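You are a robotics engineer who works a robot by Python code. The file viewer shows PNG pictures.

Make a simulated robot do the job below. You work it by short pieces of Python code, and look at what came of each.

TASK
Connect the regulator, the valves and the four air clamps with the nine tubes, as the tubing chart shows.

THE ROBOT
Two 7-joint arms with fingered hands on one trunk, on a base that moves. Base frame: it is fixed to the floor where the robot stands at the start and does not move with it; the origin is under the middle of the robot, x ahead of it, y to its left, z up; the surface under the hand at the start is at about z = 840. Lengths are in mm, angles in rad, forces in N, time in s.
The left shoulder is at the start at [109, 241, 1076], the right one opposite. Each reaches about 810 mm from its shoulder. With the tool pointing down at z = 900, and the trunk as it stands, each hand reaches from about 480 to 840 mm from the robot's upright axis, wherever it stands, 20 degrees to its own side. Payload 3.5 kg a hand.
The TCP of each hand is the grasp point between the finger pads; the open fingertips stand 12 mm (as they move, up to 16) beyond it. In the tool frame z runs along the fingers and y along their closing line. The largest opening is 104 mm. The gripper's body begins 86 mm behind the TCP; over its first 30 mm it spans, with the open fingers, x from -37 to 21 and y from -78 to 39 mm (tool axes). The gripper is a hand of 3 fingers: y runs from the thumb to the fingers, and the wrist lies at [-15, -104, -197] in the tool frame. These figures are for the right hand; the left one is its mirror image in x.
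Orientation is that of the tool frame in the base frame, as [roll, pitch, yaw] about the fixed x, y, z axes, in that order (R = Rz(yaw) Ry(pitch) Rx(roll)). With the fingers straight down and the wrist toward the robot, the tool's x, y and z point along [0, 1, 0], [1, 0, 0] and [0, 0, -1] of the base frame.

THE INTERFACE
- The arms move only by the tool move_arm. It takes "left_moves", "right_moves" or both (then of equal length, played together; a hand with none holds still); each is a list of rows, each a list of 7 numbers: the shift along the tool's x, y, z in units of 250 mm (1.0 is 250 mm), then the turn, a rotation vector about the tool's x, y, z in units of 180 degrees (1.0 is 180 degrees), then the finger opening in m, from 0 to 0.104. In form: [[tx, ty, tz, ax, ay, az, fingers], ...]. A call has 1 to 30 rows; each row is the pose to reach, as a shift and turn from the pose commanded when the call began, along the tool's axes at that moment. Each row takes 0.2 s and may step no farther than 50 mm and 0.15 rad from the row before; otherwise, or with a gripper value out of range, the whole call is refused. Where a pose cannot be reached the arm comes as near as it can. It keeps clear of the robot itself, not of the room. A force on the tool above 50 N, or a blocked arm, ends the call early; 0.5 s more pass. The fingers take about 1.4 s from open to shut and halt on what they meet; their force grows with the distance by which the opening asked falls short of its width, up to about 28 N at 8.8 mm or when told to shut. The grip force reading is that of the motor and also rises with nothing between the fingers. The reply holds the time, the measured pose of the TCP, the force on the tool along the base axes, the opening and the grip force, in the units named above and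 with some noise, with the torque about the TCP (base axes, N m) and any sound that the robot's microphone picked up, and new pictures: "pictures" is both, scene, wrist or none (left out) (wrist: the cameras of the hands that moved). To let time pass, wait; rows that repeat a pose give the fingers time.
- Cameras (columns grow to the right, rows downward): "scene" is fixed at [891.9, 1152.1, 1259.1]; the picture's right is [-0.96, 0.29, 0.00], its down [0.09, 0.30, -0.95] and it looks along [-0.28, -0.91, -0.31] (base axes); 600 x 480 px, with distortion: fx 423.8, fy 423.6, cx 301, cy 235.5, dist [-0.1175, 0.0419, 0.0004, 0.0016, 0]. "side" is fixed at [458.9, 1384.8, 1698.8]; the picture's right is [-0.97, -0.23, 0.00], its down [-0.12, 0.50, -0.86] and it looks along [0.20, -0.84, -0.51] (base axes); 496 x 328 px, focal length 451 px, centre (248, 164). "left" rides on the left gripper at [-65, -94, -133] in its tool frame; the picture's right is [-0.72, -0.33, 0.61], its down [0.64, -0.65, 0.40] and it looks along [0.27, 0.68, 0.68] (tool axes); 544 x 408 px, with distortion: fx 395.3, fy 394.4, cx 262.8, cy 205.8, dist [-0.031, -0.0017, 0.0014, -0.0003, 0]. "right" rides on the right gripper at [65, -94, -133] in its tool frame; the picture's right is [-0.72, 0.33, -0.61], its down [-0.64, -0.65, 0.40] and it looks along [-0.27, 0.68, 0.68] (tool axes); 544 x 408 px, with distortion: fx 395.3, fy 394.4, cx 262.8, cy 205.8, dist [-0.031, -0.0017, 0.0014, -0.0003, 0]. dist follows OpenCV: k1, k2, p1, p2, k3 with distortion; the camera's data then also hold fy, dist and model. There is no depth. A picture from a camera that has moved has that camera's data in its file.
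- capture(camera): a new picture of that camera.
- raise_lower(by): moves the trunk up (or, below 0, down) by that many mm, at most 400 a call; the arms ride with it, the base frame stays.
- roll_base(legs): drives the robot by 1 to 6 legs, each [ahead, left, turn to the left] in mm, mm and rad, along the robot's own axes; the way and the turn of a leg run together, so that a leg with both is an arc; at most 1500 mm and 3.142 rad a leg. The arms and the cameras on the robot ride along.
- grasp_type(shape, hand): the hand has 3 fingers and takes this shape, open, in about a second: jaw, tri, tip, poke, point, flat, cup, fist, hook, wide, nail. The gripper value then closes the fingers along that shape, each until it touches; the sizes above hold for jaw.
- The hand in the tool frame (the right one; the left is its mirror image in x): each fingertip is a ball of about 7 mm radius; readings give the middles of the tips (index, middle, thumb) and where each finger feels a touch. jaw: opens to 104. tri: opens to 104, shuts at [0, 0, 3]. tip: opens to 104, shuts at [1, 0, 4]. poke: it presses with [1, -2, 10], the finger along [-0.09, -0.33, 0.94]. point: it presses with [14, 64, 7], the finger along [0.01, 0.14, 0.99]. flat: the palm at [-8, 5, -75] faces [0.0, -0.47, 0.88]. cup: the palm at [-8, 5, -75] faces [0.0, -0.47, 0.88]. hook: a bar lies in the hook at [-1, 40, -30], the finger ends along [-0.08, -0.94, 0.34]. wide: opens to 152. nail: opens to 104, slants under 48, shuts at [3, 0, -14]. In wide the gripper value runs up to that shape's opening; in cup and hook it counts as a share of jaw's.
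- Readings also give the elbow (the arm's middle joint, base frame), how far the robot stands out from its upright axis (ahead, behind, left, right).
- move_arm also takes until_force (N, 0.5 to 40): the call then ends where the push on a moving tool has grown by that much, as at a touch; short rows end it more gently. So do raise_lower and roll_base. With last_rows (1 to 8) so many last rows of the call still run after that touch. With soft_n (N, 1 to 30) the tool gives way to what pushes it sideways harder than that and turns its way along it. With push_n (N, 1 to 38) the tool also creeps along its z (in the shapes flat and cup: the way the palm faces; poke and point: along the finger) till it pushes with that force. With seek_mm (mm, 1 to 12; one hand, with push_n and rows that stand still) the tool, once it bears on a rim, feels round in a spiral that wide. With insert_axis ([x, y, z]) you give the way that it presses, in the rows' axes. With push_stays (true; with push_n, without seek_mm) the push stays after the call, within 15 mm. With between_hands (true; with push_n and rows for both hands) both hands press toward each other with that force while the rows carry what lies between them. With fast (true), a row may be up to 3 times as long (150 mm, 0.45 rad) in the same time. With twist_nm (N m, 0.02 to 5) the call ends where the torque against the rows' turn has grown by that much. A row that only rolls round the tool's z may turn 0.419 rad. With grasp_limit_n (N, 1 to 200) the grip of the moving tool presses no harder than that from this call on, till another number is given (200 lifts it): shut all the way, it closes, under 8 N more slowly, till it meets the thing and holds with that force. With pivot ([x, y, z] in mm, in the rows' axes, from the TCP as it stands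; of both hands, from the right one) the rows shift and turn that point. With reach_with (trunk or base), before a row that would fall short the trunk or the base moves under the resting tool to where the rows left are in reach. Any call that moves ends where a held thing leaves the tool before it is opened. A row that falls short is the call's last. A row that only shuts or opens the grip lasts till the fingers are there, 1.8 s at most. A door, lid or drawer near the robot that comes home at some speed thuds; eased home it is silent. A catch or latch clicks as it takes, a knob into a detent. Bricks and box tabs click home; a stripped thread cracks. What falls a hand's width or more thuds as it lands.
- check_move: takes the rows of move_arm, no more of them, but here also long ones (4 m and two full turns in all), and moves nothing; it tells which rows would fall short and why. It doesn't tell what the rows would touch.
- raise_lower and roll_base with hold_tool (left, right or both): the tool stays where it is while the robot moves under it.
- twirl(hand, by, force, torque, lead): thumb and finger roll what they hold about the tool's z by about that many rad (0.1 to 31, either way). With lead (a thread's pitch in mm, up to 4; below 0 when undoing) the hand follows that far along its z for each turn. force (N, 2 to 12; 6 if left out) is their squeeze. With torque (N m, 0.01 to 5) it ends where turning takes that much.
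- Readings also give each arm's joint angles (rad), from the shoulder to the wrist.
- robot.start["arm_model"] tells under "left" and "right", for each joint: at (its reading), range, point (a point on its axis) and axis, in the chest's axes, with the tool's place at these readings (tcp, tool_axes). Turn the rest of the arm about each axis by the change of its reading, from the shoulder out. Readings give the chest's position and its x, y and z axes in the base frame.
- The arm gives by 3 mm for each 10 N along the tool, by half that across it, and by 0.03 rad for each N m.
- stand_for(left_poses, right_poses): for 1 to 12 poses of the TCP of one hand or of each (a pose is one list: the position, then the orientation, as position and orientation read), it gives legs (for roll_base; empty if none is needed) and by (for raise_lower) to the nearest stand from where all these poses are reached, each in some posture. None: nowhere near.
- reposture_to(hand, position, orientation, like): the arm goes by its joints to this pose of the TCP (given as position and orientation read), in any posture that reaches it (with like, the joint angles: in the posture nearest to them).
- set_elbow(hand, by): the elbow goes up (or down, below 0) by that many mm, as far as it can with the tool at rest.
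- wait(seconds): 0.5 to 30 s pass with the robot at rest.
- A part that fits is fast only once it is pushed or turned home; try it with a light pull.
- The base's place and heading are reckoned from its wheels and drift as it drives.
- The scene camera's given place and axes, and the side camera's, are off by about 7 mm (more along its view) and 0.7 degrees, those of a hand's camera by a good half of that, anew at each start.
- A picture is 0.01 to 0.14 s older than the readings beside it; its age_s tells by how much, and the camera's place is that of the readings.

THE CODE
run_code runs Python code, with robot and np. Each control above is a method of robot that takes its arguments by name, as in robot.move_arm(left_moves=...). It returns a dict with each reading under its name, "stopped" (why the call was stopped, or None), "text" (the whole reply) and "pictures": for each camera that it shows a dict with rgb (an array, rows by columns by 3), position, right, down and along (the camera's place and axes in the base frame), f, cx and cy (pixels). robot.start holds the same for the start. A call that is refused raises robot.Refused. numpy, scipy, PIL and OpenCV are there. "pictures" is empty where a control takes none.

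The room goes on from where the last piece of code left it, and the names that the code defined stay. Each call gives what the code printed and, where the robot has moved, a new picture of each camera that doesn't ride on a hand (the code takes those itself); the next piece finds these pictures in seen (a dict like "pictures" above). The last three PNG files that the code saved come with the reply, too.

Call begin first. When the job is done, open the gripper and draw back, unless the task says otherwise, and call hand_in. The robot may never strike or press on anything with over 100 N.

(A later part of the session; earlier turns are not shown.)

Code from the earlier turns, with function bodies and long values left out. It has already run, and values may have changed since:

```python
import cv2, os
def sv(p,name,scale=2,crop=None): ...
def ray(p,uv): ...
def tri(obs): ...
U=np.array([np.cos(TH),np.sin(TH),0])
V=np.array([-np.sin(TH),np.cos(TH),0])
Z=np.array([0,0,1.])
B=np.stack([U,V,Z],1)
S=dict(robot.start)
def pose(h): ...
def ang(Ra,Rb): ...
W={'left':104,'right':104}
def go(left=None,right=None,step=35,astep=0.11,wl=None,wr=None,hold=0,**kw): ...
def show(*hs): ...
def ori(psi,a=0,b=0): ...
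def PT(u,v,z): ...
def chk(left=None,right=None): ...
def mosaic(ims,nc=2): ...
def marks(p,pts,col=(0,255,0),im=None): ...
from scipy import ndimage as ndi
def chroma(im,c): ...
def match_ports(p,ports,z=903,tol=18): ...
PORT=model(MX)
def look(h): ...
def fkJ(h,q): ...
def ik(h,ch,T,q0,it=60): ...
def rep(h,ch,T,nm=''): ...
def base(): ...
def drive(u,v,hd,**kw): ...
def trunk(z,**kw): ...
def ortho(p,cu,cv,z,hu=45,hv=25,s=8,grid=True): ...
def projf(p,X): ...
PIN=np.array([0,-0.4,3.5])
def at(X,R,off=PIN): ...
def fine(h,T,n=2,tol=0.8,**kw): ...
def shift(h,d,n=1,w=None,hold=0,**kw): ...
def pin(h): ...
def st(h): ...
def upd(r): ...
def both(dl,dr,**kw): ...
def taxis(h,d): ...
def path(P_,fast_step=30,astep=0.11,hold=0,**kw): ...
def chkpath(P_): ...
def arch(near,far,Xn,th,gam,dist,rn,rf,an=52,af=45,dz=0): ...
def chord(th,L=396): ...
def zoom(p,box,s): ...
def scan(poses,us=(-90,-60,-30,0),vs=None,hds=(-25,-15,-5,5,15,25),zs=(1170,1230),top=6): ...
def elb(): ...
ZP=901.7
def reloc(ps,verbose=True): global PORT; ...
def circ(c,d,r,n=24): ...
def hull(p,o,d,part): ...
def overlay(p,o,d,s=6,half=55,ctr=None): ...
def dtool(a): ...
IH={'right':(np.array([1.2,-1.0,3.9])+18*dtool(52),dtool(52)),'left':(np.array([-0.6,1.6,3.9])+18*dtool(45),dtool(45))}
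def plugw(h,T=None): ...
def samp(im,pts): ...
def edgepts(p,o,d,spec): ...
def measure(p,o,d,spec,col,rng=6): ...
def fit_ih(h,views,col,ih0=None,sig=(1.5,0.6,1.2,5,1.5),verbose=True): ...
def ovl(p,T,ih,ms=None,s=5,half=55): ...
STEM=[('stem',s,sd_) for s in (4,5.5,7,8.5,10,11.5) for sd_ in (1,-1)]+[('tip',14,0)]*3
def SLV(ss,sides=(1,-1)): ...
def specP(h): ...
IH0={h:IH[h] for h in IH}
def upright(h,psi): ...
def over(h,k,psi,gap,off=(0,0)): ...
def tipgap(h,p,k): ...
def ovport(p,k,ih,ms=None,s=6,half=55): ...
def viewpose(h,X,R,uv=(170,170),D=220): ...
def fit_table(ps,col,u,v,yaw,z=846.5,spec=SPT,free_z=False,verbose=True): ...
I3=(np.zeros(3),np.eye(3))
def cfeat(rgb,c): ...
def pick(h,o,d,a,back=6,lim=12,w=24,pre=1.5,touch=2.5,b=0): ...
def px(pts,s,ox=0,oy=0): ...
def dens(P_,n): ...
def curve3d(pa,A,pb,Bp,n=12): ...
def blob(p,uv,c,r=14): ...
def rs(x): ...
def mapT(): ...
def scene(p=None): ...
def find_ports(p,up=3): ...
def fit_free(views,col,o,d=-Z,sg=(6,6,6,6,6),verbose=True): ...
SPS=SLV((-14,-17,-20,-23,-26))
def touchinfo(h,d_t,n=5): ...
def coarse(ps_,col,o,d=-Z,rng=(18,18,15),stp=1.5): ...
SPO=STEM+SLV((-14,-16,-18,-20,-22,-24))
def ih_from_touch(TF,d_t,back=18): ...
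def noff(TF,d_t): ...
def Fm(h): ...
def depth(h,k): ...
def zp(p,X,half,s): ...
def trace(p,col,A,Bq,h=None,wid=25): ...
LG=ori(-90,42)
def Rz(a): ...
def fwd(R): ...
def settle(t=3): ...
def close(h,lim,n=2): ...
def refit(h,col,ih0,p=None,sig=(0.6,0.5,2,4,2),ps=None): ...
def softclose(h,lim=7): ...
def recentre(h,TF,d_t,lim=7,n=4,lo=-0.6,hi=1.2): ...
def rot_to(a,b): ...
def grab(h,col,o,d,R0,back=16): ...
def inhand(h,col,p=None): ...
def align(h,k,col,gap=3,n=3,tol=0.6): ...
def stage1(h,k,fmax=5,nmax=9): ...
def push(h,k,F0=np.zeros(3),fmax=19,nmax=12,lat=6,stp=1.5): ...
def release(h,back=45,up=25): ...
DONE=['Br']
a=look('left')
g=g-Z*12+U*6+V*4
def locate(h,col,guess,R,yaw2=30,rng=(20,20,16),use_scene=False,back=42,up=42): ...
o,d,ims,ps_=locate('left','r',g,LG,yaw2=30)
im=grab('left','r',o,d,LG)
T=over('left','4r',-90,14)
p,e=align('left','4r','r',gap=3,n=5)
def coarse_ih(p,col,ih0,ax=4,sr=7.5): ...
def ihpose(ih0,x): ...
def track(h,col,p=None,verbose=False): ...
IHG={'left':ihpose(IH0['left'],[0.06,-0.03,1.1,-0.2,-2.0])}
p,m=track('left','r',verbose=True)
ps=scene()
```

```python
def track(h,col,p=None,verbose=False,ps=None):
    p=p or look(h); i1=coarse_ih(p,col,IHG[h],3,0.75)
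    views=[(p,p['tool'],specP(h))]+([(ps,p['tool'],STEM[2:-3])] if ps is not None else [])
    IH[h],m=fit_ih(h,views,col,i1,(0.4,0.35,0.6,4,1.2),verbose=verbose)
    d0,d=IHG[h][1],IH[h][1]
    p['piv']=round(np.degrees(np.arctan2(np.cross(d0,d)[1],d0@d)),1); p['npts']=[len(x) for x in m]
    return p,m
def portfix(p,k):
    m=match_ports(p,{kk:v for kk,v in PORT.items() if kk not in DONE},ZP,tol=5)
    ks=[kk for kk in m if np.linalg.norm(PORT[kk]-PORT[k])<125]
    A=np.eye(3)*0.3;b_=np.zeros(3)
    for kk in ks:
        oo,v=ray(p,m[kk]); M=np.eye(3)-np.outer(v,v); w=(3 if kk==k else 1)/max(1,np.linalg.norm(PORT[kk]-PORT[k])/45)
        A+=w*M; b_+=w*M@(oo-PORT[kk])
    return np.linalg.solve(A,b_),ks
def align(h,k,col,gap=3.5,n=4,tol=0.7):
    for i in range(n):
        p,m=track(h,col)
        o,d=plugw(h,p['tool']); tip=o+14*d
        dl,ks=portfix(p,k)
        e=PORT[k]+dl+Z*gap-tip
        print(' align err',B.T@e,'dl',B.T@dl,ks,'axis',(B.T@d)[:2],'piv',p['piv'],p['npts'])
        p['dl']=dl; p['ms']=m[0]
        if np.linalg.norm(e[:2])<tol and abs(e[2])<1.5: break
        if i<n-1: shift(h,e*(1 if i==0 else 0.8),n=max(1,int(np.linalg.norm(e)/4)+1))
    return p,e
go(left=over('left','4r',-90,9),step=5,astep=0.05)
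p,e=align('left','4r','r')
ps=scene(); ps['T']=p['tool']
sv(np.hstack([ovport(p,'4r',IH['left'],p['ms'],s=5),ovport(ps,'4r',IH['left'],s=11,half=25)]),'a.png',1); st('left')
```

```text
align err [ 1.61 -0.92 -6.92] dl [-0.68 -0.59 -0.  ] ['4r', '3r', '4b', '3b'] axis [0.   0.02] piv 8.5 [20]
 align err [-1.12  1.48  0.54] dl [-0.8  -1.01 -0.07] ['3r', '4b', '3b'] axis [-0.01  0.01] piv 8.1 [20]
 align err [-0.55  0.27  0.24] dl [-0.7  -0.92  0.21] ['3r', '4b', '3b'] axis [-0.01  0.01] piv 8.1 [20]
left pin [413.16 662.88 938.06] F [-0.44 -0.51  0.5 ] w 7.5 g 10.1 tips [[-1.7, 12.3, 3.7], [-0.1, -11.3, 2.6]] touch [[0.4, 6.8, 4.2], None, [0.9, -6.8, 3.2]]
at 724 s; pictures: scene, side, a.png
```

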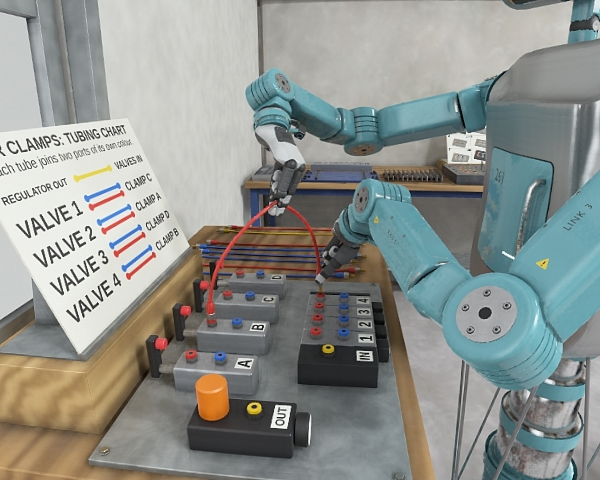

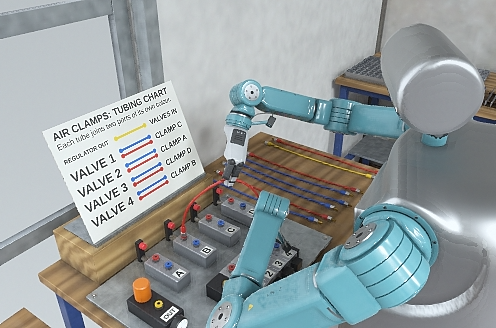

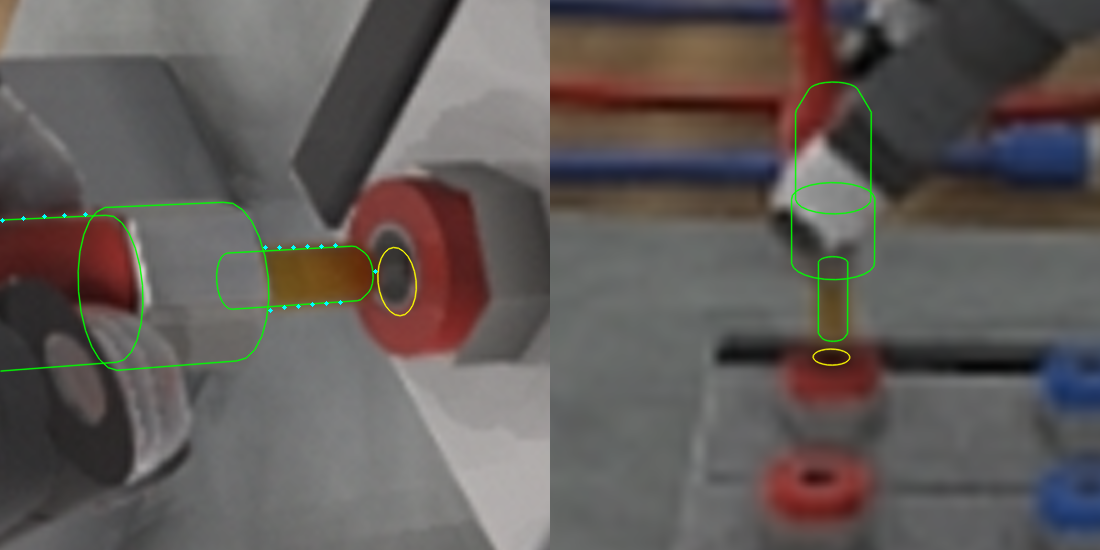

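```python
def insert(h,k,gap=3.5,fmax=19,nmax=24,stp=1.5,quiet=False):
    shift(h,[0,0,0],hold=3); F0=Fm(h); f=np.zeros(3); c=-gap; snap=False; after=0; log=[]; why='steps'
    for i in range(nmax):
        la=np.hypot(f[0],f[1])
        side=(U*f[0]+V*f[1])*0.4 if la>0.8 else np.zeros(3)
        dz=(2.5 if i==0 else stp) if la<2.5 else 0.3
        r=shift(h,-Z*dz+side,n=1,hold=3); f=Fm(h)-F0; c+=dz
        snap|='snap' in r['text']; g=S[h+'_fingertips'][0][1]-S[h+'_fingertips'][2][1]
        log.append(f'c{c:.1f} d{-depth(h,k)[2]:.1f} F({f[0]:.1f},{f[1]:.1f},{f[2]:.1f}) g{g:.0f}')
        if snap:
            after+=1; why='snap'
            if after>1: break
        elif c<8 and f[2]>2.8+0.75*max(c,0): why='rim'; break
        if g<18: why='slipped'; break
        if f[2]>fmax or np.hypot(f[0],f[1])>6 or r['stopped']: why='force'; break
    print(' | '.join(log)); print('->',why,snap)
    return snap
sn=insert('left','4r'); p=look('left')
sv(ovl(p,I3,(PORT['4r'],-Z),None,5),'a.png',1)
```

```text
>> heard: snap
c-1.0 d-0.9 F(0.4,0.5,0.4) g24 | c0.5 d1.4 F(0.1,-0.1,0.1) g24 | c2.0 d3.3 F(0.5,-0.3,0.3) g24 | c3.5 d2.9 F(0.3,0.2,1.9) g23 | c5.0 d4.7 F(0.9,0.6,3.3) g23 | c6.5 d7.3 F(0.8,0.5,3.5) g23 | c8.0 d8.2 F(1.0,0.7,3.7) g23 | c9.5 d9.2 F(0.3,0.7,5.8) g23 | c11.0 d9.3 F(0.3,0.1,5.9) g23 | c12.5 d9.8 F(-0.3,0.5,8.7) g23 | c14.0 d9.7 F(0.1,1.1,9.0) g22 | c15.5 d11.3 F(0.1,1.5,10.1) g22 | c17.0 d11.1 F(-0.4,-0.2,11.4) g22 | c18.5 d11.8 F(-0.7,0.8,13.8) g22 | c20.0 d11.8 F(-0.9,0.6,13.7) g22 | c21.5 d14.9 F(0.4,-0.3,12.5) g22 | c23.0 d15.8 F(-0.5,0.8,13.5) g22 | c24.5 d17.0 F(1.0,-0.3,13.5) g22
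-> snap True
at 742 s; pictures: scene, side, a.png
```

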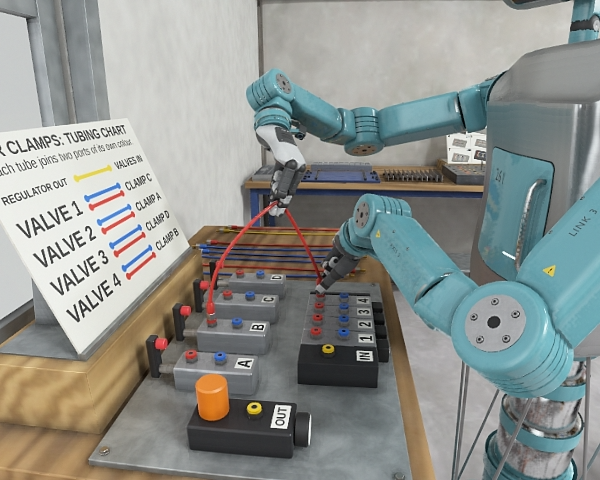

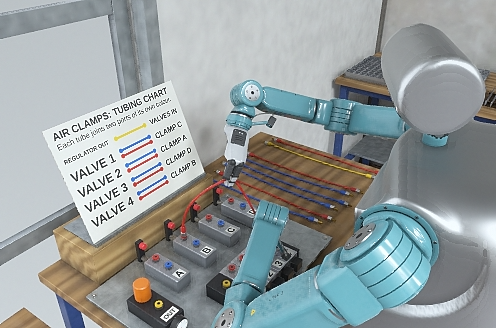

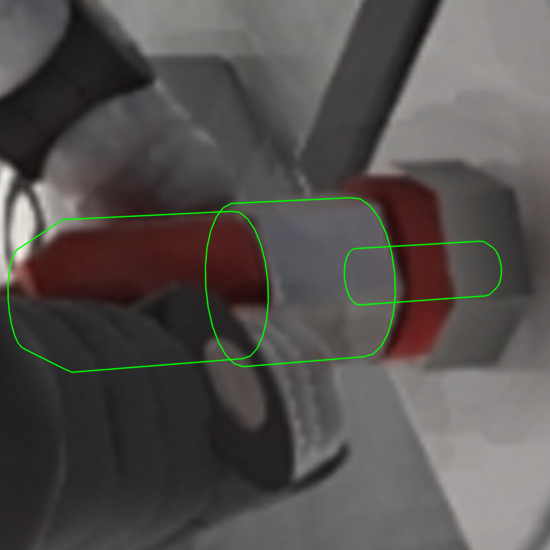

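```python
DONE=['Br','4r']
def unhold(h,down=15,up=70):
    shift(h,-Z*down,n=3); shift(h,[0,0,0],w=40,hold=2); st(h)
    shift(h,Z*30,n=5,until_force=2.5); shift(h,Z*(up-30),n=4)
unhold('right')
release('left',60,30)
go(left=at(PT(380,850,1130),ori(-70,10)),right=at(PT(450,560,1150),ori(80,0)),step=20)
settle(3)
a=look('left'); b=look('right')
sv(mosaic([a,b]),'a.png',1.3)
```

```text
right pin [ 490.18  714.65 1061.17] F [0.78 0.21 0.7 ] w 39.0 g 0.1 tips [[-0.2, 27.6, 4.1], [0.5, -27.9, 2.9]] touch None
at 761 s; pictures: scene, side, a.png
```

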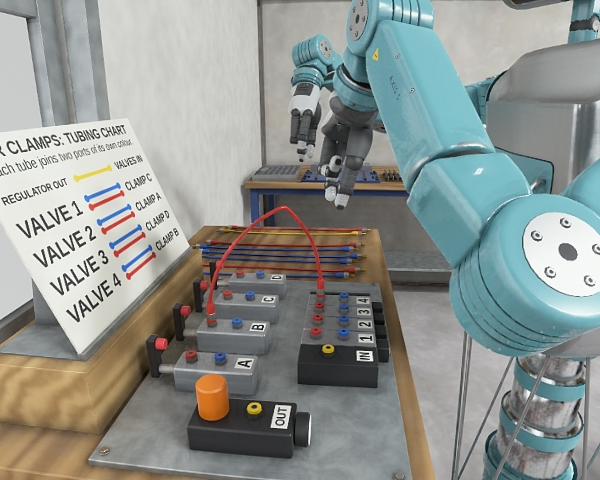

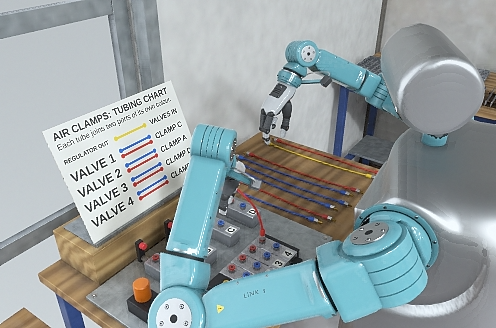

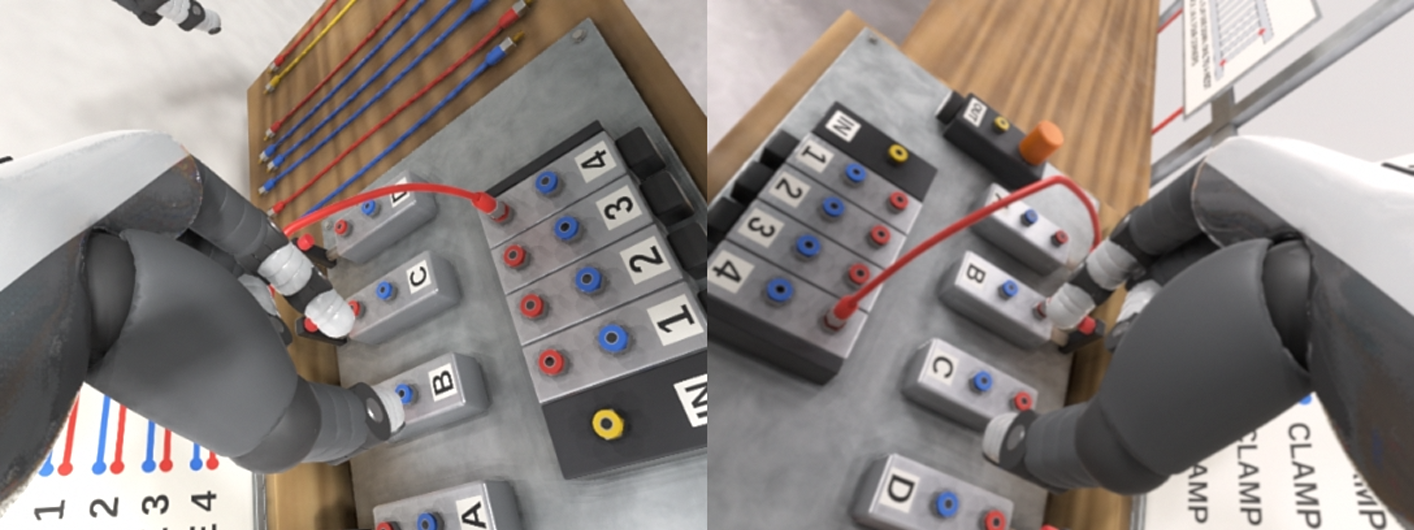

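```python
def travel_pose():
    u,v,hd=base(); Rb=Rz(hd); c=PT(u,v,0)
    L=at(c+Rb@(U*400+V*130)+Z*1170,Rb@ori(-70,0)); R=at(c+Rb@(U*420-V*130)+Z*1170,Rb@ori(70,0))
    go(left=L,right=R,step=25,wl=24,wr=40)
travel_pose(); elb()
drive(-20,354,0)
go(left=at(PT(395,365,915),ori(-90,0)),right=at(PT(480,280,1100),ori(90,0)),step=25)
a=look('left'); elb()
sv(np.vstack([ortho(a,375,355,846.5,45,32,8),cv2.resize(a['rgb'].astype(np.uint8),(720,540))]),'a.png',1)
```

```text
right off by 3.0 0.01
elbows [ 231.93 1148.26 1170.5 ] [ 294.27  300.59 1235.1 ]
base [-21.1 361.6  -0.4]
elbows [ 240.89  687.63 1059.2 ] [ 300.49   -1.09 1204.2 ]
at 768 s; pictures: scene, side, a.png
```

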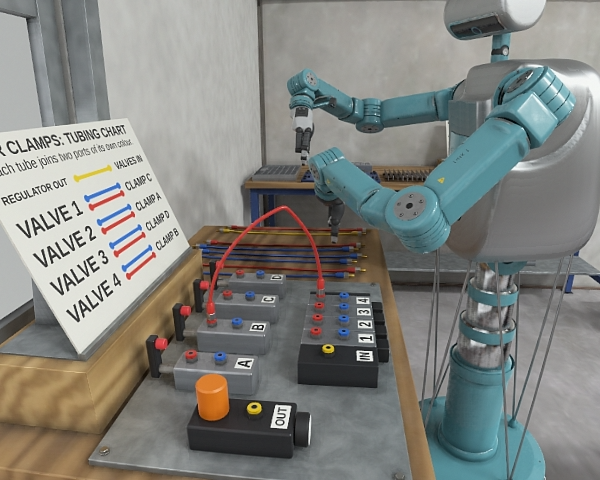

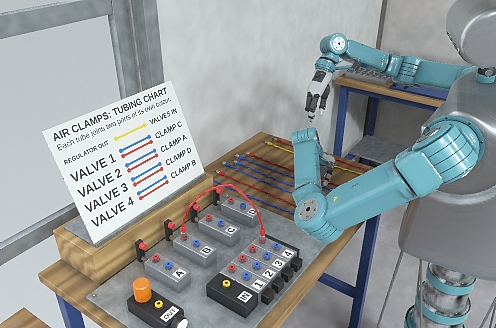

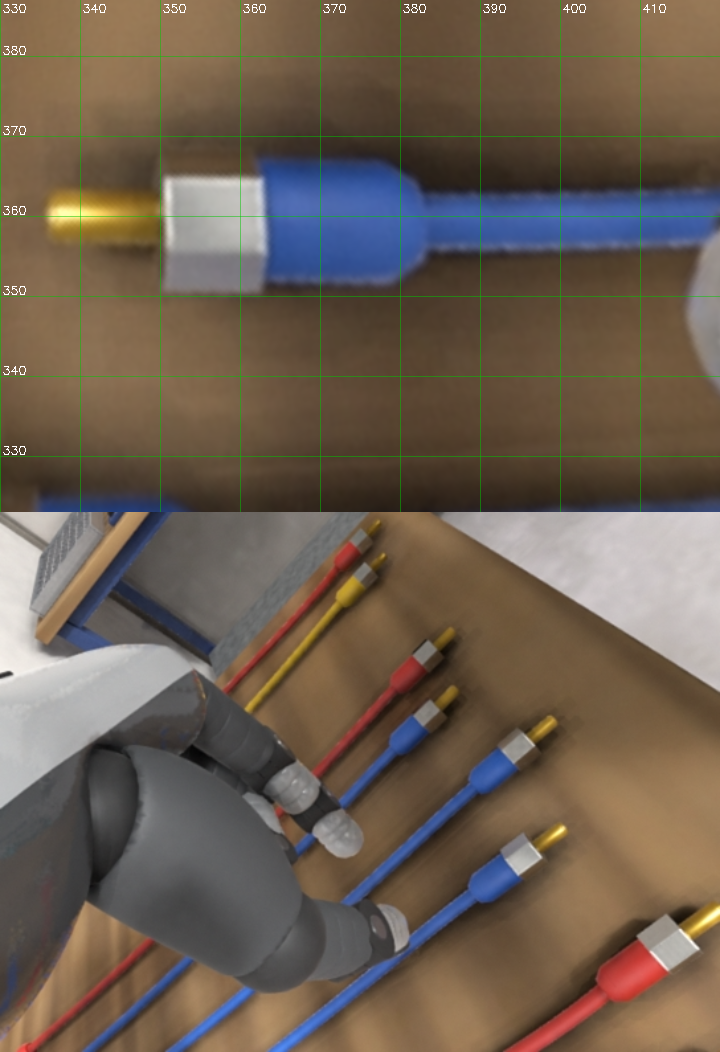

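```python
(o,d),x,ms=fit_table([a],'b',350,359.5,180)
def pick(h,o,d,back=17,lim=6,w=24,pre=1.0,touch=2.5,a=0):
    yaw=np.degrees(np.arctan2(d@V,d@U))%360-180
    R=ori((90 if h=='right' else -90)+yaw,a); X=o-d*back
    W[h]=w
    go(**{h:at(X+Z*30,R)},step=20)
    fine(h,at(X+Z*13,R),step=10)
    shift(h,-Z*15,n=15,until_force=touch)
    if pre: shift(h,-Z*pre,n=1)
    st(h)
    close(h,lim,3); st(h)
    r=shift(h,Z*12,n=4); st(h)
    return r['stopped'] is None and S[h+'_fingertips'][0][1]-S[h+'_fingertips'][2][1]>17
ok=pick('left',o,d); print(ok)
p=look('left'); sv(zoom(p,(170,190,370,370),3),'a.png',1)
```

```text
plug u,v,yaw,z,el,bias [350.01 359.82 178.89 846.5   -0.     0.67  -0.  ] pts [29] rms 0.12
left pin [367.56 360.03 849.4 ] F [-0.55 -0.23  2.  ] w 23.4 g 0.0 tips [[-0.7, 19.4, 3.8], [-0.3, -19.8, 3.6]] touch [[-2.8, 21.1, 11.8], None, [-2.7, -23.7, 11.9]]
left pin [367.65 360.06 849.7 ] F [-0.25 -0.43  2.5 ] w 7.8 g 6.0 tips [[-1.0, 11.1, 3.9], [0.0, -12.3, 3.1]] touch [[-0.1, 8.2, 6.3], None, [-0.4, -8.1, 6.1]]
left pin [367.8  361.53 861.  ] F [-1.2  0.8 -0.3] w 7.8 g 5.9 tips [[-1.0, 11.1, 3.9], [0.0, -12.3, 3.1]] touch [[-0.9, 7.3, 4.7], None, [0.1, -5.7, 4.3]]
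True
at 777 s; pictures: scene, side, a.png
```

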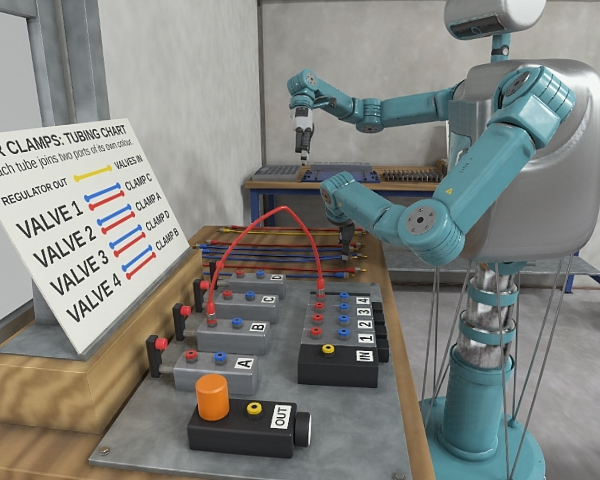

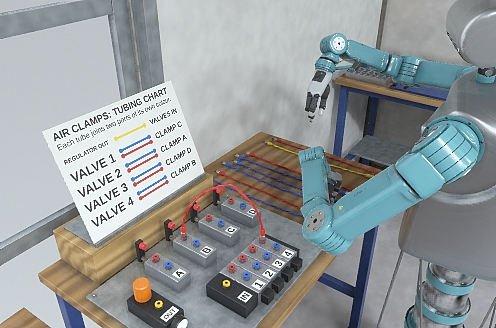

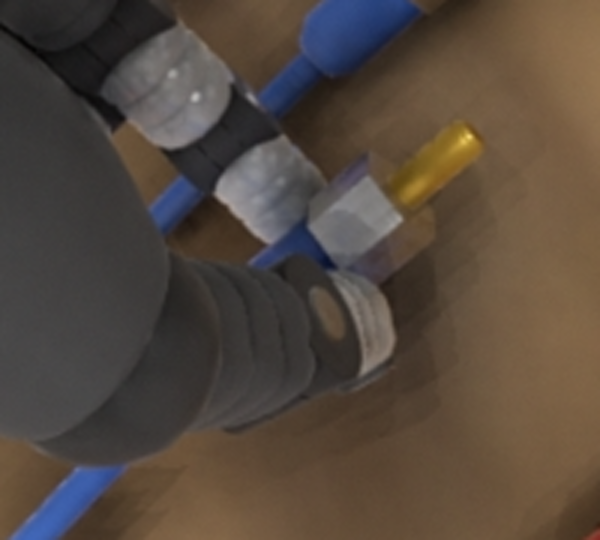

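```python
def tube_from(h,col,pics,s1=150):
    """the raised tube behind the plug that hand h holds: a cubic-free quadratic in height, linear in side offset"""
    X0=B@pin(h)+U*13-Z*3; ss=np.arange(25,s1,6.)
    g=np.stack(np.meshgrid(np.arange(-0.95,0.1,0.02),np.arange(-0.002,0.00151,0.00025),np.arange(-0.12,0.121,0.015),np.arange(-6,3.1,3),indexing='ij'),-1).reshape(-1,4)
    X=X0+ss[None,:,None]*U+(g[:,0:1]*ss+g[:,1:2]*ss**2+g[:,3:4])[...,None]*Z+(g[:,2:3]*ss)[...,None]*V
    sc_=np.zeros(len(g))
    for p in pics:
        f=ndi.gaussian_filter(np.clip(chroma(p['rgb'],col)/50,0,1),1.0); uv=projf(p,X.reshape(-1,3))
        sc_+=ndi.map_coordinates(f,[uv[:,1],uv[:,0]],order=1,cval=0).reshape(len(g),-1).mean(1)
    j=sc_.argmax(); print('tube',g[j].round(4).tolist(),'score',round(sc_[j]/len(pics),2)); return X[j]
pp=pin('left')
go(left=at(PT(pp[0]+18,pp[1],975),pose('left')[1]),right=at(PT(530,pp[1]-30,1010),ori(90,0)),step=10); st('left')
settle(1); pr=look('right'); ps=scene()
C=tube_from('left','b',[pr,ps]); print((C@B)[::4])
sv(np.hstack([cv2.resize(marks(pr,C),(800,600)),cv2.resize(marks(ps,C)[150:300,200:400],(800,600))]),'a.png',1)
```

```text
left pin [384.22 360.55 975.2 ] F [ 0.61 -0.94 -0.1 ] w 7.0 g 5.8 tips [[-1.3, 11.0, 3.8], [0.0, -12.3, 3.1]] touch [[-1.3, 6.6, 4.9], None, [0.0, -7.4, 3.8]]
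tube [-0.39, -0.001, 0.0, 3.0] score 0.81
[[422.24 360.77 964.52]
 [446.24 360.77 953.39]
 [470.24 360.77 941.1 ]
 [494.24 360.77 927.66]
 [518.24 360.77 913.07]
 [542.24 360.77 897.32]]
at 782 s; pictures: scene, side, a.png
```

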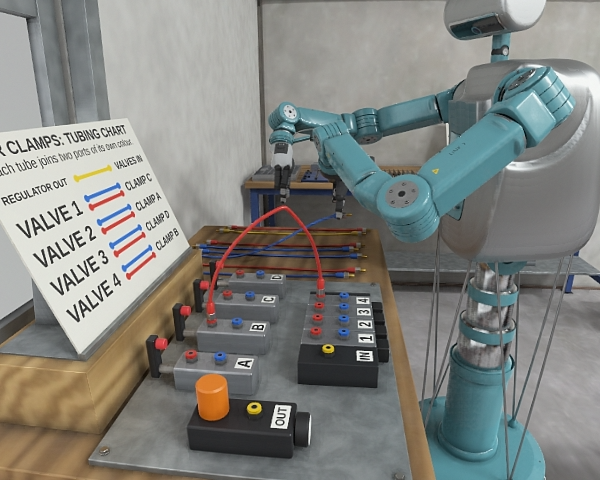

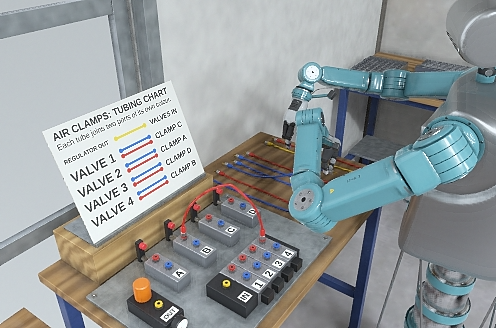

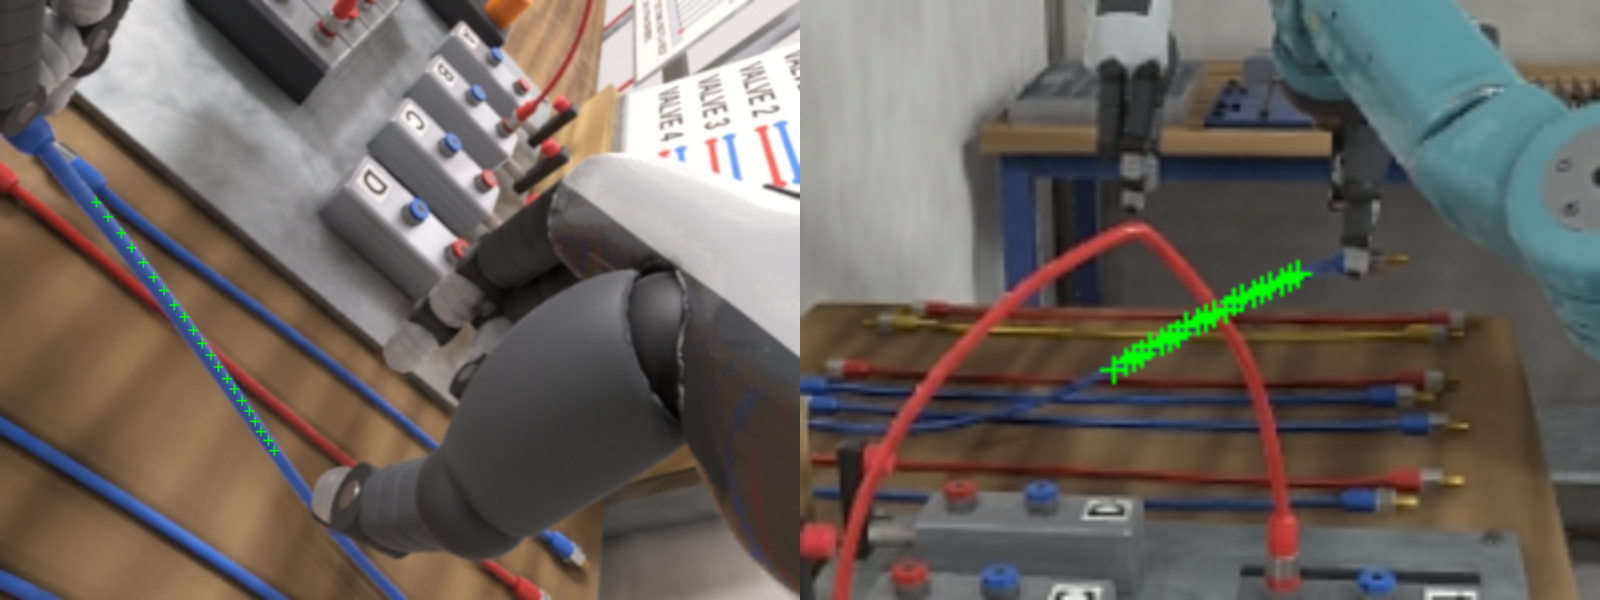

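```python
def cage(H,P_,C,L=115):
    X0=B@pin(P_)+U*13-Z*3
    j=np.argmin(np.abs(np.linalg.norm(C-X0,axis=1)-L)); X=C[j]; R=ori(90 if H=='right' else -90,0); W[H]=40
    go(**{H:at(X+Z*35,R)},step=15)
    go(**{H:at(X-Z*16,R)},step=8,until_force=4)
    a=look(H); close(H,7); b=look(H); st(H)
    return np.hstack([zoom(p,(150,170,400,370),2) for p in (a,b)])
def letgo(H,P_):
    Xh=B@pin(H); Xp=B@pin(P_); RH=pose(H)[1]; RP=pose(P_)[1]
    PP=[{H:at(Xh+Z*65,RH),P_:at(Xp+U*0,RP)},{H:at(Xh+Z*115,RH),P_:at(Xp+U*14-Z*12,RP)}]
    path(PP,fast_step=8,until_force=3); st(P_)
    shift(P_,[0,0,0],w=34,hold=2)
    shift(P_,Z*25-U*45,n=5)
im=cage('right','left',C); sv(im,'a.png',1)
```

```text
right pin [502.37 360.64 906.4 ] F [ 0.63  0.04 -0.9 ] w 0.2 g 7.1 tips [[2.4, 4.8, 3.5], [0.3, -6.1, 3.4]] touch None
at 789 s; pictures: scene, side, a.png
```

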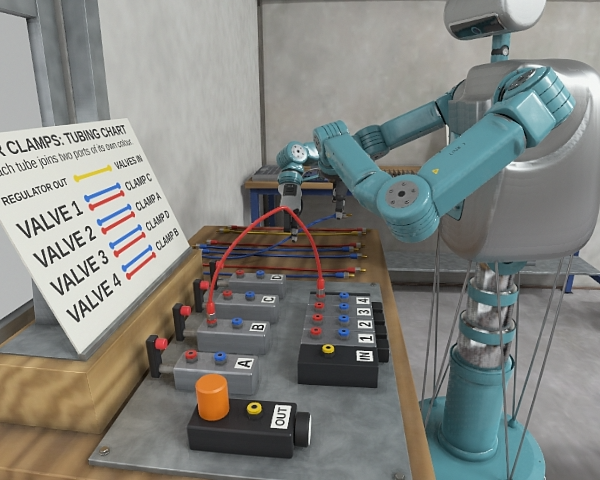

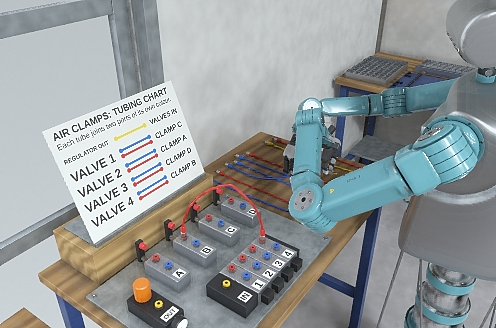

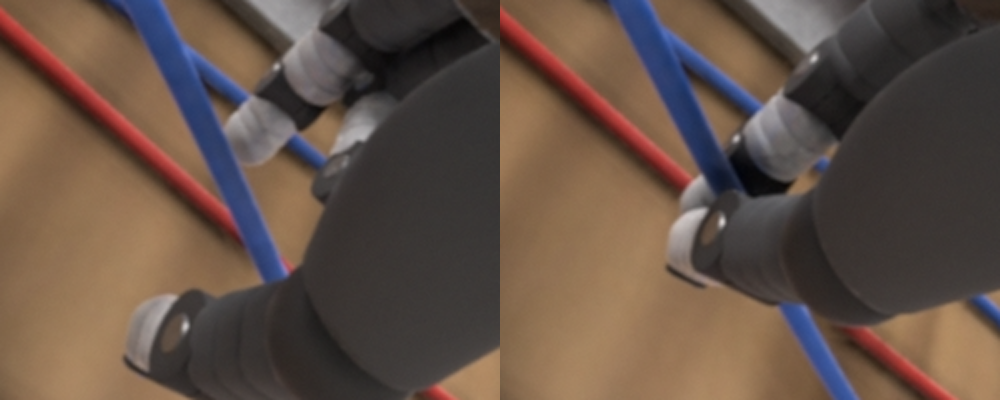

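```python
def letgo(H,P_):
    Xh=B@pin(H); Xp=B@pin(P_); RH=pose(H)[1]; RP=pose(P_)[1]
    PP=[{H:at(Xh+Z*65,RH),P_:at(Xp+U*3,RP)},{H:at(Xh+Z*115,RH),P_:at(Xp+U*22-Z*10,RP)}]
    path(PP,fast_step=8,until_force=3); st(P_)
    shift(P_,[0,0,0],w=34,hold=2)
    shift(P_,Z*30-U*45,n=5)
letgo('right','left')
a=scene()
pr_=pin('right')
go(left=at(PT(350,pr_[1]+140,1150),ori(-90,15)),right=at(PT(pr_[0]+40,pr_[1],1180),ori(90,0)),step=10)
b=scene()
sv(np.hstack([zoom(p,(170,90,400,300),3) for p in (a,b)]),'a.png',1)
```

```text
STOPPED stopped in row 15 (left hand): the held thing left the tool; the commanded pose is now the measured one
left pin [399.04 360.84 969.2 ] F [ 0.91  0.16 -0.6 ] w 0.0 g 3.4 tips [[-0.4, 5.8, 5.5], [0.3, -7.1, 3.1]] touch None
at 802 s; pictures: scene, side, a.png
```

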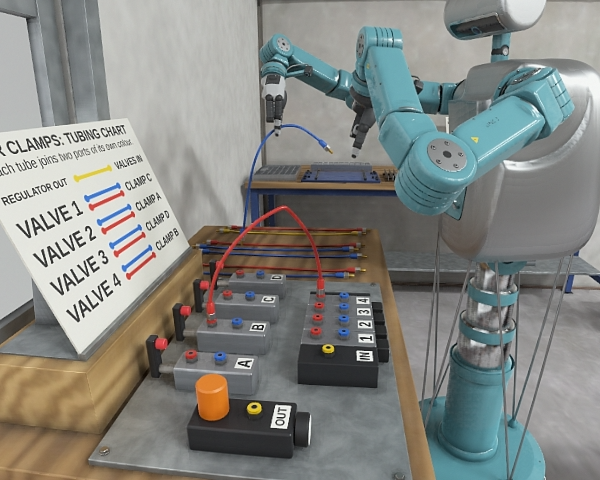

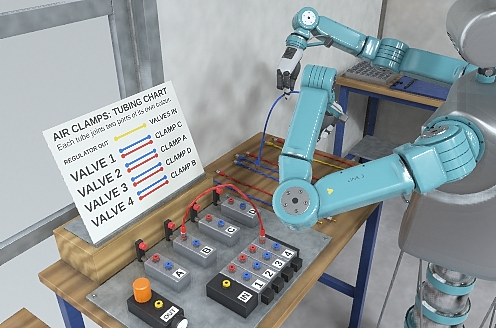

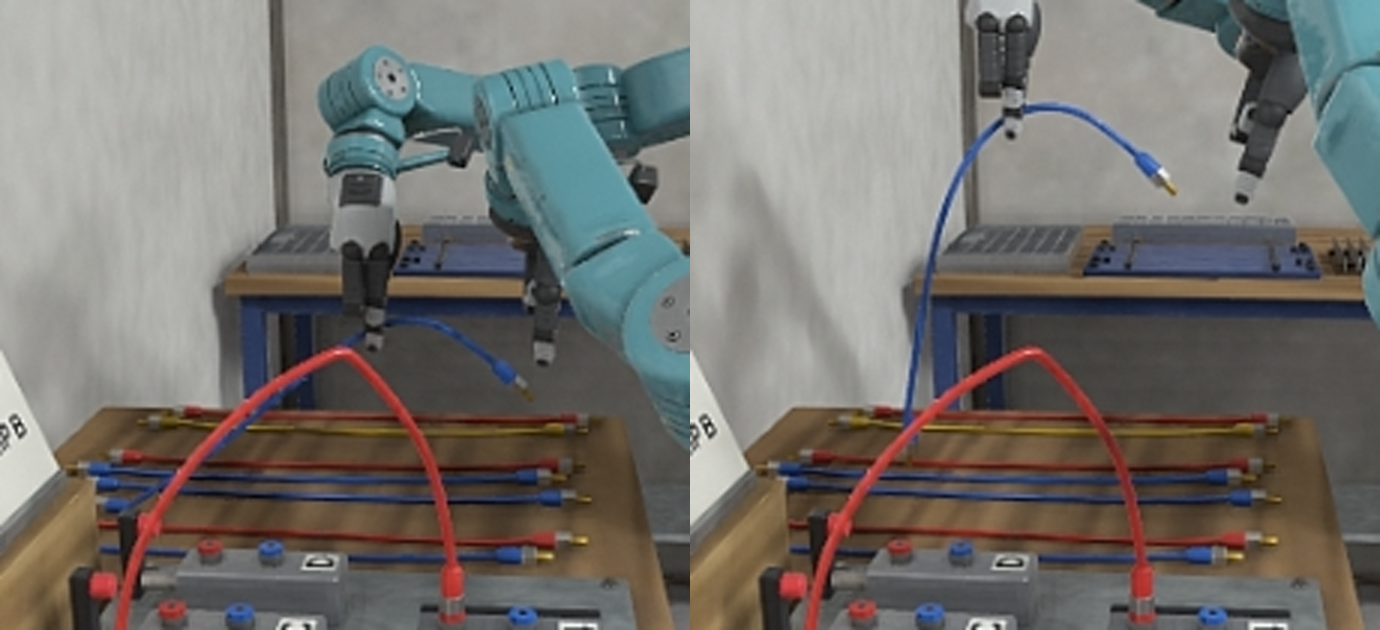

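```python
trunk(1320)
pr_=pin('right'); u0,v0,_=base()
TT={'left':at(PT(370,v0+230,1200),ori(-90,20)),'right':at(PT(450,v0-20,1385),ori(105,0))}
print(chkpath([TT])); path([TT],fast_step=12,astep=0.05); elb()
ps=scene(); sv(zoom(ps,(150,0,450,300),2),'a.png',1)
```

```text
['every row is in reach', 'left fingertips at the last pose, as now bent (base frame): [[558.0, 384.0, 1200.0], [561.0, 413.0, 1251.0], [577.0, 429.0, 1201.0]]']
elbows [ 153.23  861.63 1238.1 ] [ 303.02  123.46 1416.6 ]
at 810 s; pictures: scene, side, a.png
```

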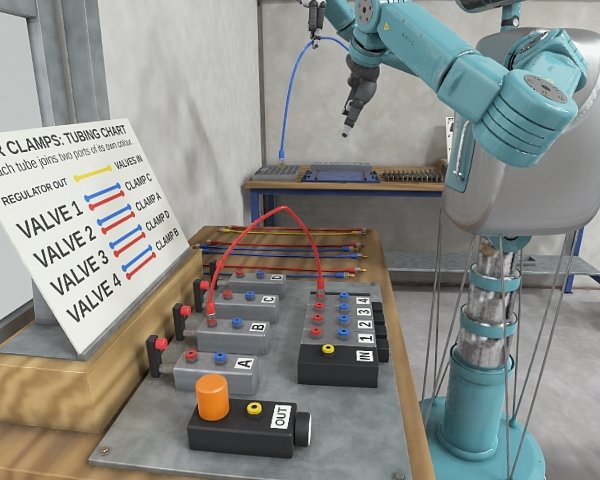

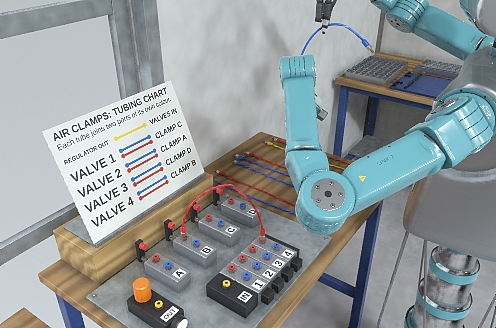

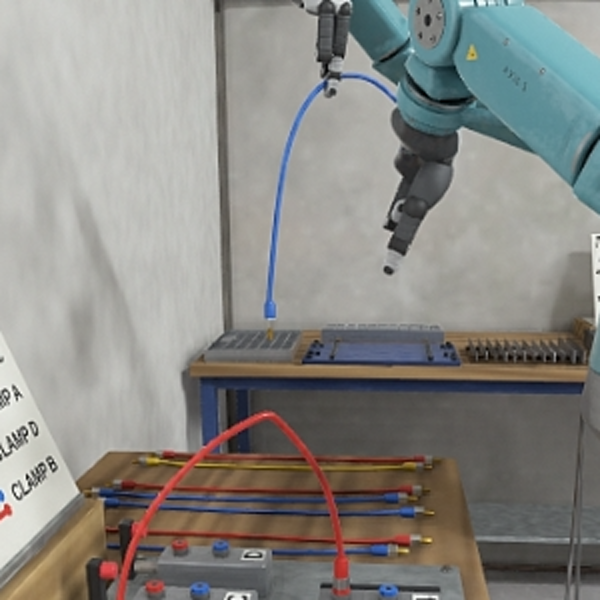

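```python
shift('right',Z*15,n=2)
drive(-20,780,3); print(pin('left'),pin('right'))
TT={'left':at(PT(430,930,1100),LG),'right':at(PT(480,805,1385),ori(118,0))}
print(chkpath([TT])); path([TT],fast_step=10,astep=0.05)
go(right=at(PT(480,805,1270),ori(118,0)),step=8); elb()
settle(8)
a=look('left'); reloc([a]); ps=scene()
sv(np.hstack([cv2.resize(a['rgb'].astype(np.uint8),(800,600)),zoom(ps,(150,60,400,360),2)]),'a.png',1)
```

```text
base [-26.1 776.1   4.3]
[ 348.43 1034.38 1199.81] [ 444.48  788.73 1402.6 ]
['right hand would fall short: row 1 (row 1: the arm is stretched; short by 21.0 mm and 0.07 rad; the last pose is in reach with the trunk moved by 100.0 mm; with reach_with the robot looks for a place from which the rows are in reach)', 'left fingertips at the last pose, as now bent (base frame): [[743.0, 673.0, 1100.0], [729.0, 710.0, 1144.0], [761.0, 719.0, 1101.0]]']
left off by 59.3 0.141
right off by 20.1 0.069
elbows [ 132.97 1257.83 1185.3 ] [ 324.71  568.65 1382.5 ]
map shift [-7.9   9.41] mrad 17.3
  left {'3r': [0.0, -0.3], '2r': [0.1, -0.1], '1r': [-0.0, 0.0], 'Ar': [0.3, 0.2], '4b': [-0.1, -0.3], '3b': [-0.0, -0.3], '2b': [-0.1, -0.1], '1b': [-0.0, 0.0], 'Ab': [0.2, 0.1], 'Bb': [0.1, -0.3], 'IN': [-0.1, 0.1]}
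at 833 s; pictures: scene, side, a.png
```

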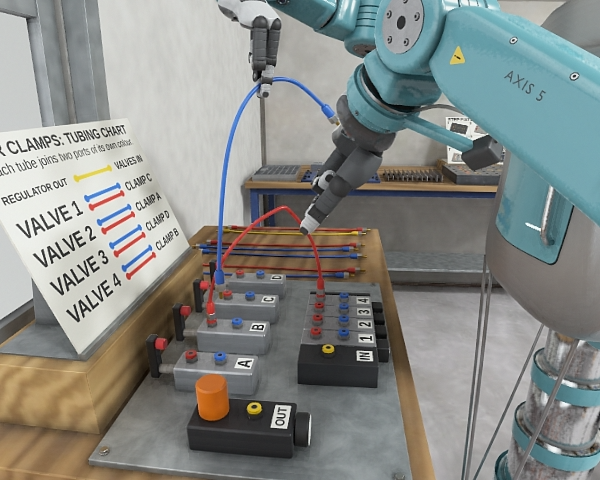

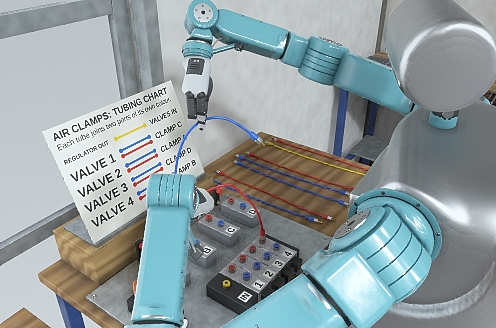

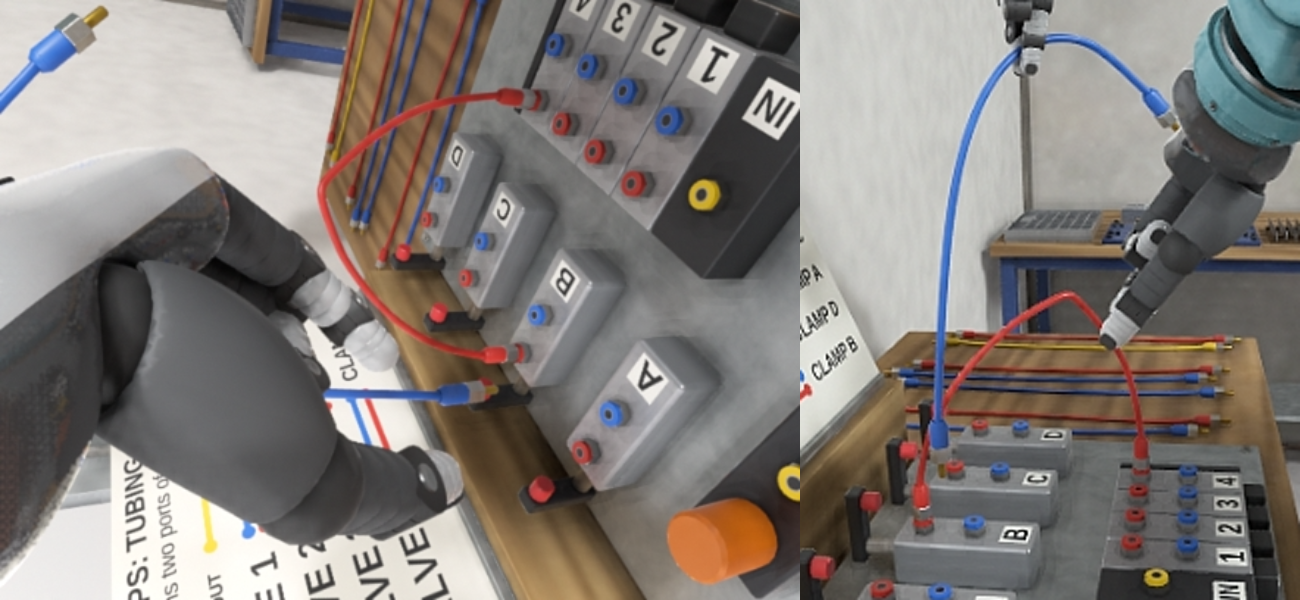

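```python
_go=go
def go(left=None,right=None,check=True,**kw):
    T={h:t for h,t in (('left',left),('right',right)) if t is not None}
    if check and max(np.linalg.norm(t[0]-pose(h)[0])+200*ang(t[1],pose(h)[1]) for h,t in T.items())>40:
        t=chk(left=left,right=right).split('\n')[0]
        if not t.startswith('every'): raise RuntimeError(t)
    return _go(left=left,right=right,**kw)
_path=path
def path(P_,**kw):
    t=chkpath(P_)[0]
    if not t.startswith('every'): raise RuntimeError(t)
    return _path(P_,**kw)
def inhand(h,col,p=None):
    p=p or look(h); i1=coarse_ih(p,col,IH0[h],4)
    IH[h],m=fit_ih(h,[(p,p['tool'],specP(h))],col,i1,(0.6,0.5,2,2,3)); IHG[h]=IH[h]
    print(' in hand',IH[h][0]-IH0[h][0],'yaw',round(np.degrees(IH[h][1][1]),1))
    return ovl(p,p['tool'],IH[h],m[0],4)
g,e=tri([(a,px([(485,390)],800/544)[0]),(ps,px([(940,460)],2,800)[0]+[150,60])]); print(B.T@g,e)
LG2=ori(-105,42)
o,d,ims,ps_=locate('left','b',g,LG2,yaw2=-28)
im=grab('left','b',o,d,LG2)
sv(np.hstack(ims+[im]),'a.png',1)
```

```text
[544.14 857.16 989.04] [2.0725831194372617, 2.0725831194371493]
coarse [542.14 859.16 993.04] score 12.3
plug [543.65 856.64 992.34] dir [-0.01  0.02 -1.  ] pts [26, 26] rms 0.26 sd [0.05 0.19 0.2  0.31 0.62]
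touch [[-1.1, 5.2, 4.4], [-0.0, -8.0, 2.8]] tips [[-0.8, 9.7, 3.9], [0.0, -14.3, 3.1]] | n of touch [0.21 0.43] n of tips [0.33 0.27] gap 24.0 g 7.1
 offset 0.21
left fit n,y,s,piv,yaw,bias [-0.11  0.14 -1.99  0.73 -1.03  0.32  0.03] pts [20] rms px 0.18
 in hand [ 0.42 -0.98 -0.33] yaw -4.0
at 858 s; pictures: scene, side, a.png
```

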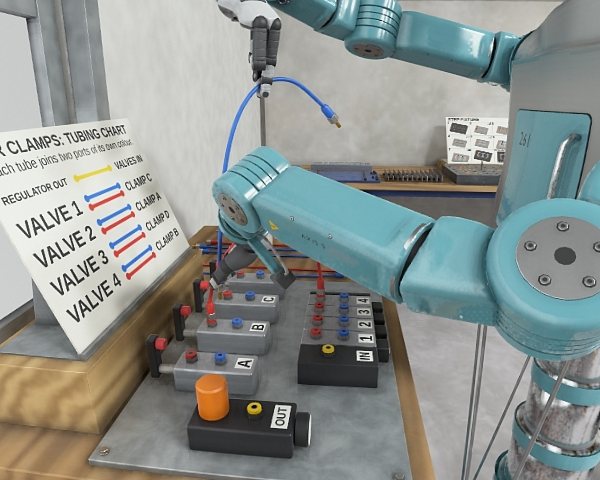

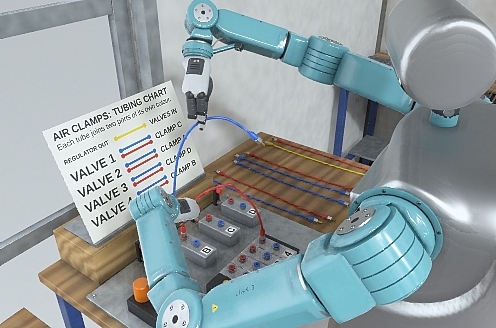

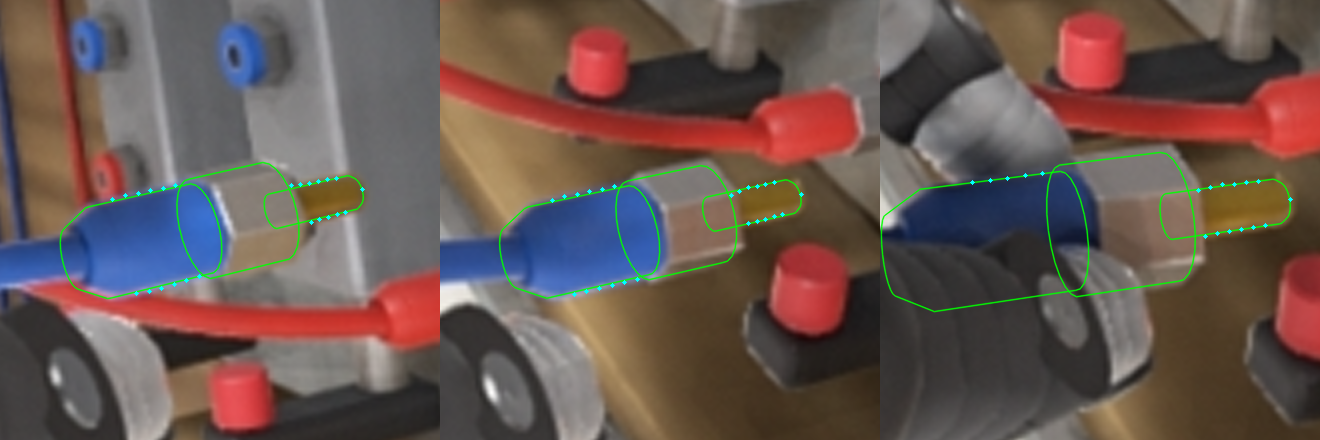

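```python
import inspect
show()
```

```text
left uvz [ 541.28  856.65 1011.1 ] z [ 0.64 -0.16 -0.75] y [-0.26 -0.96 -0.01] F [-0.63 -0.04 -0.3 ] w 8.8 g 9.9 q [ 0.87  0.36 -0.83  1.38  1.29 -0.98 -1.61]
right uvz [ 480.52  805.5  1274.8 ] z [-0.01  0.   -1.  ] y [-0.47  0.88  0.  ] F [ 0.   0.  -0.9] w 0.2 g 7.4 q [ 1.81  0.07 -1.3   0.69  2.11 -1.71 -1.21]
at 858 s; pictures: none, as the robot has not moved
```

```python
ps=scene(); a=look('left'); b=look('right')
sv(ps,'s.png',2); sv(mosaic([a,b]),'h.png',1.5)
```

```text
at 859 s; pictures: scene, side, s.png, h.png
```

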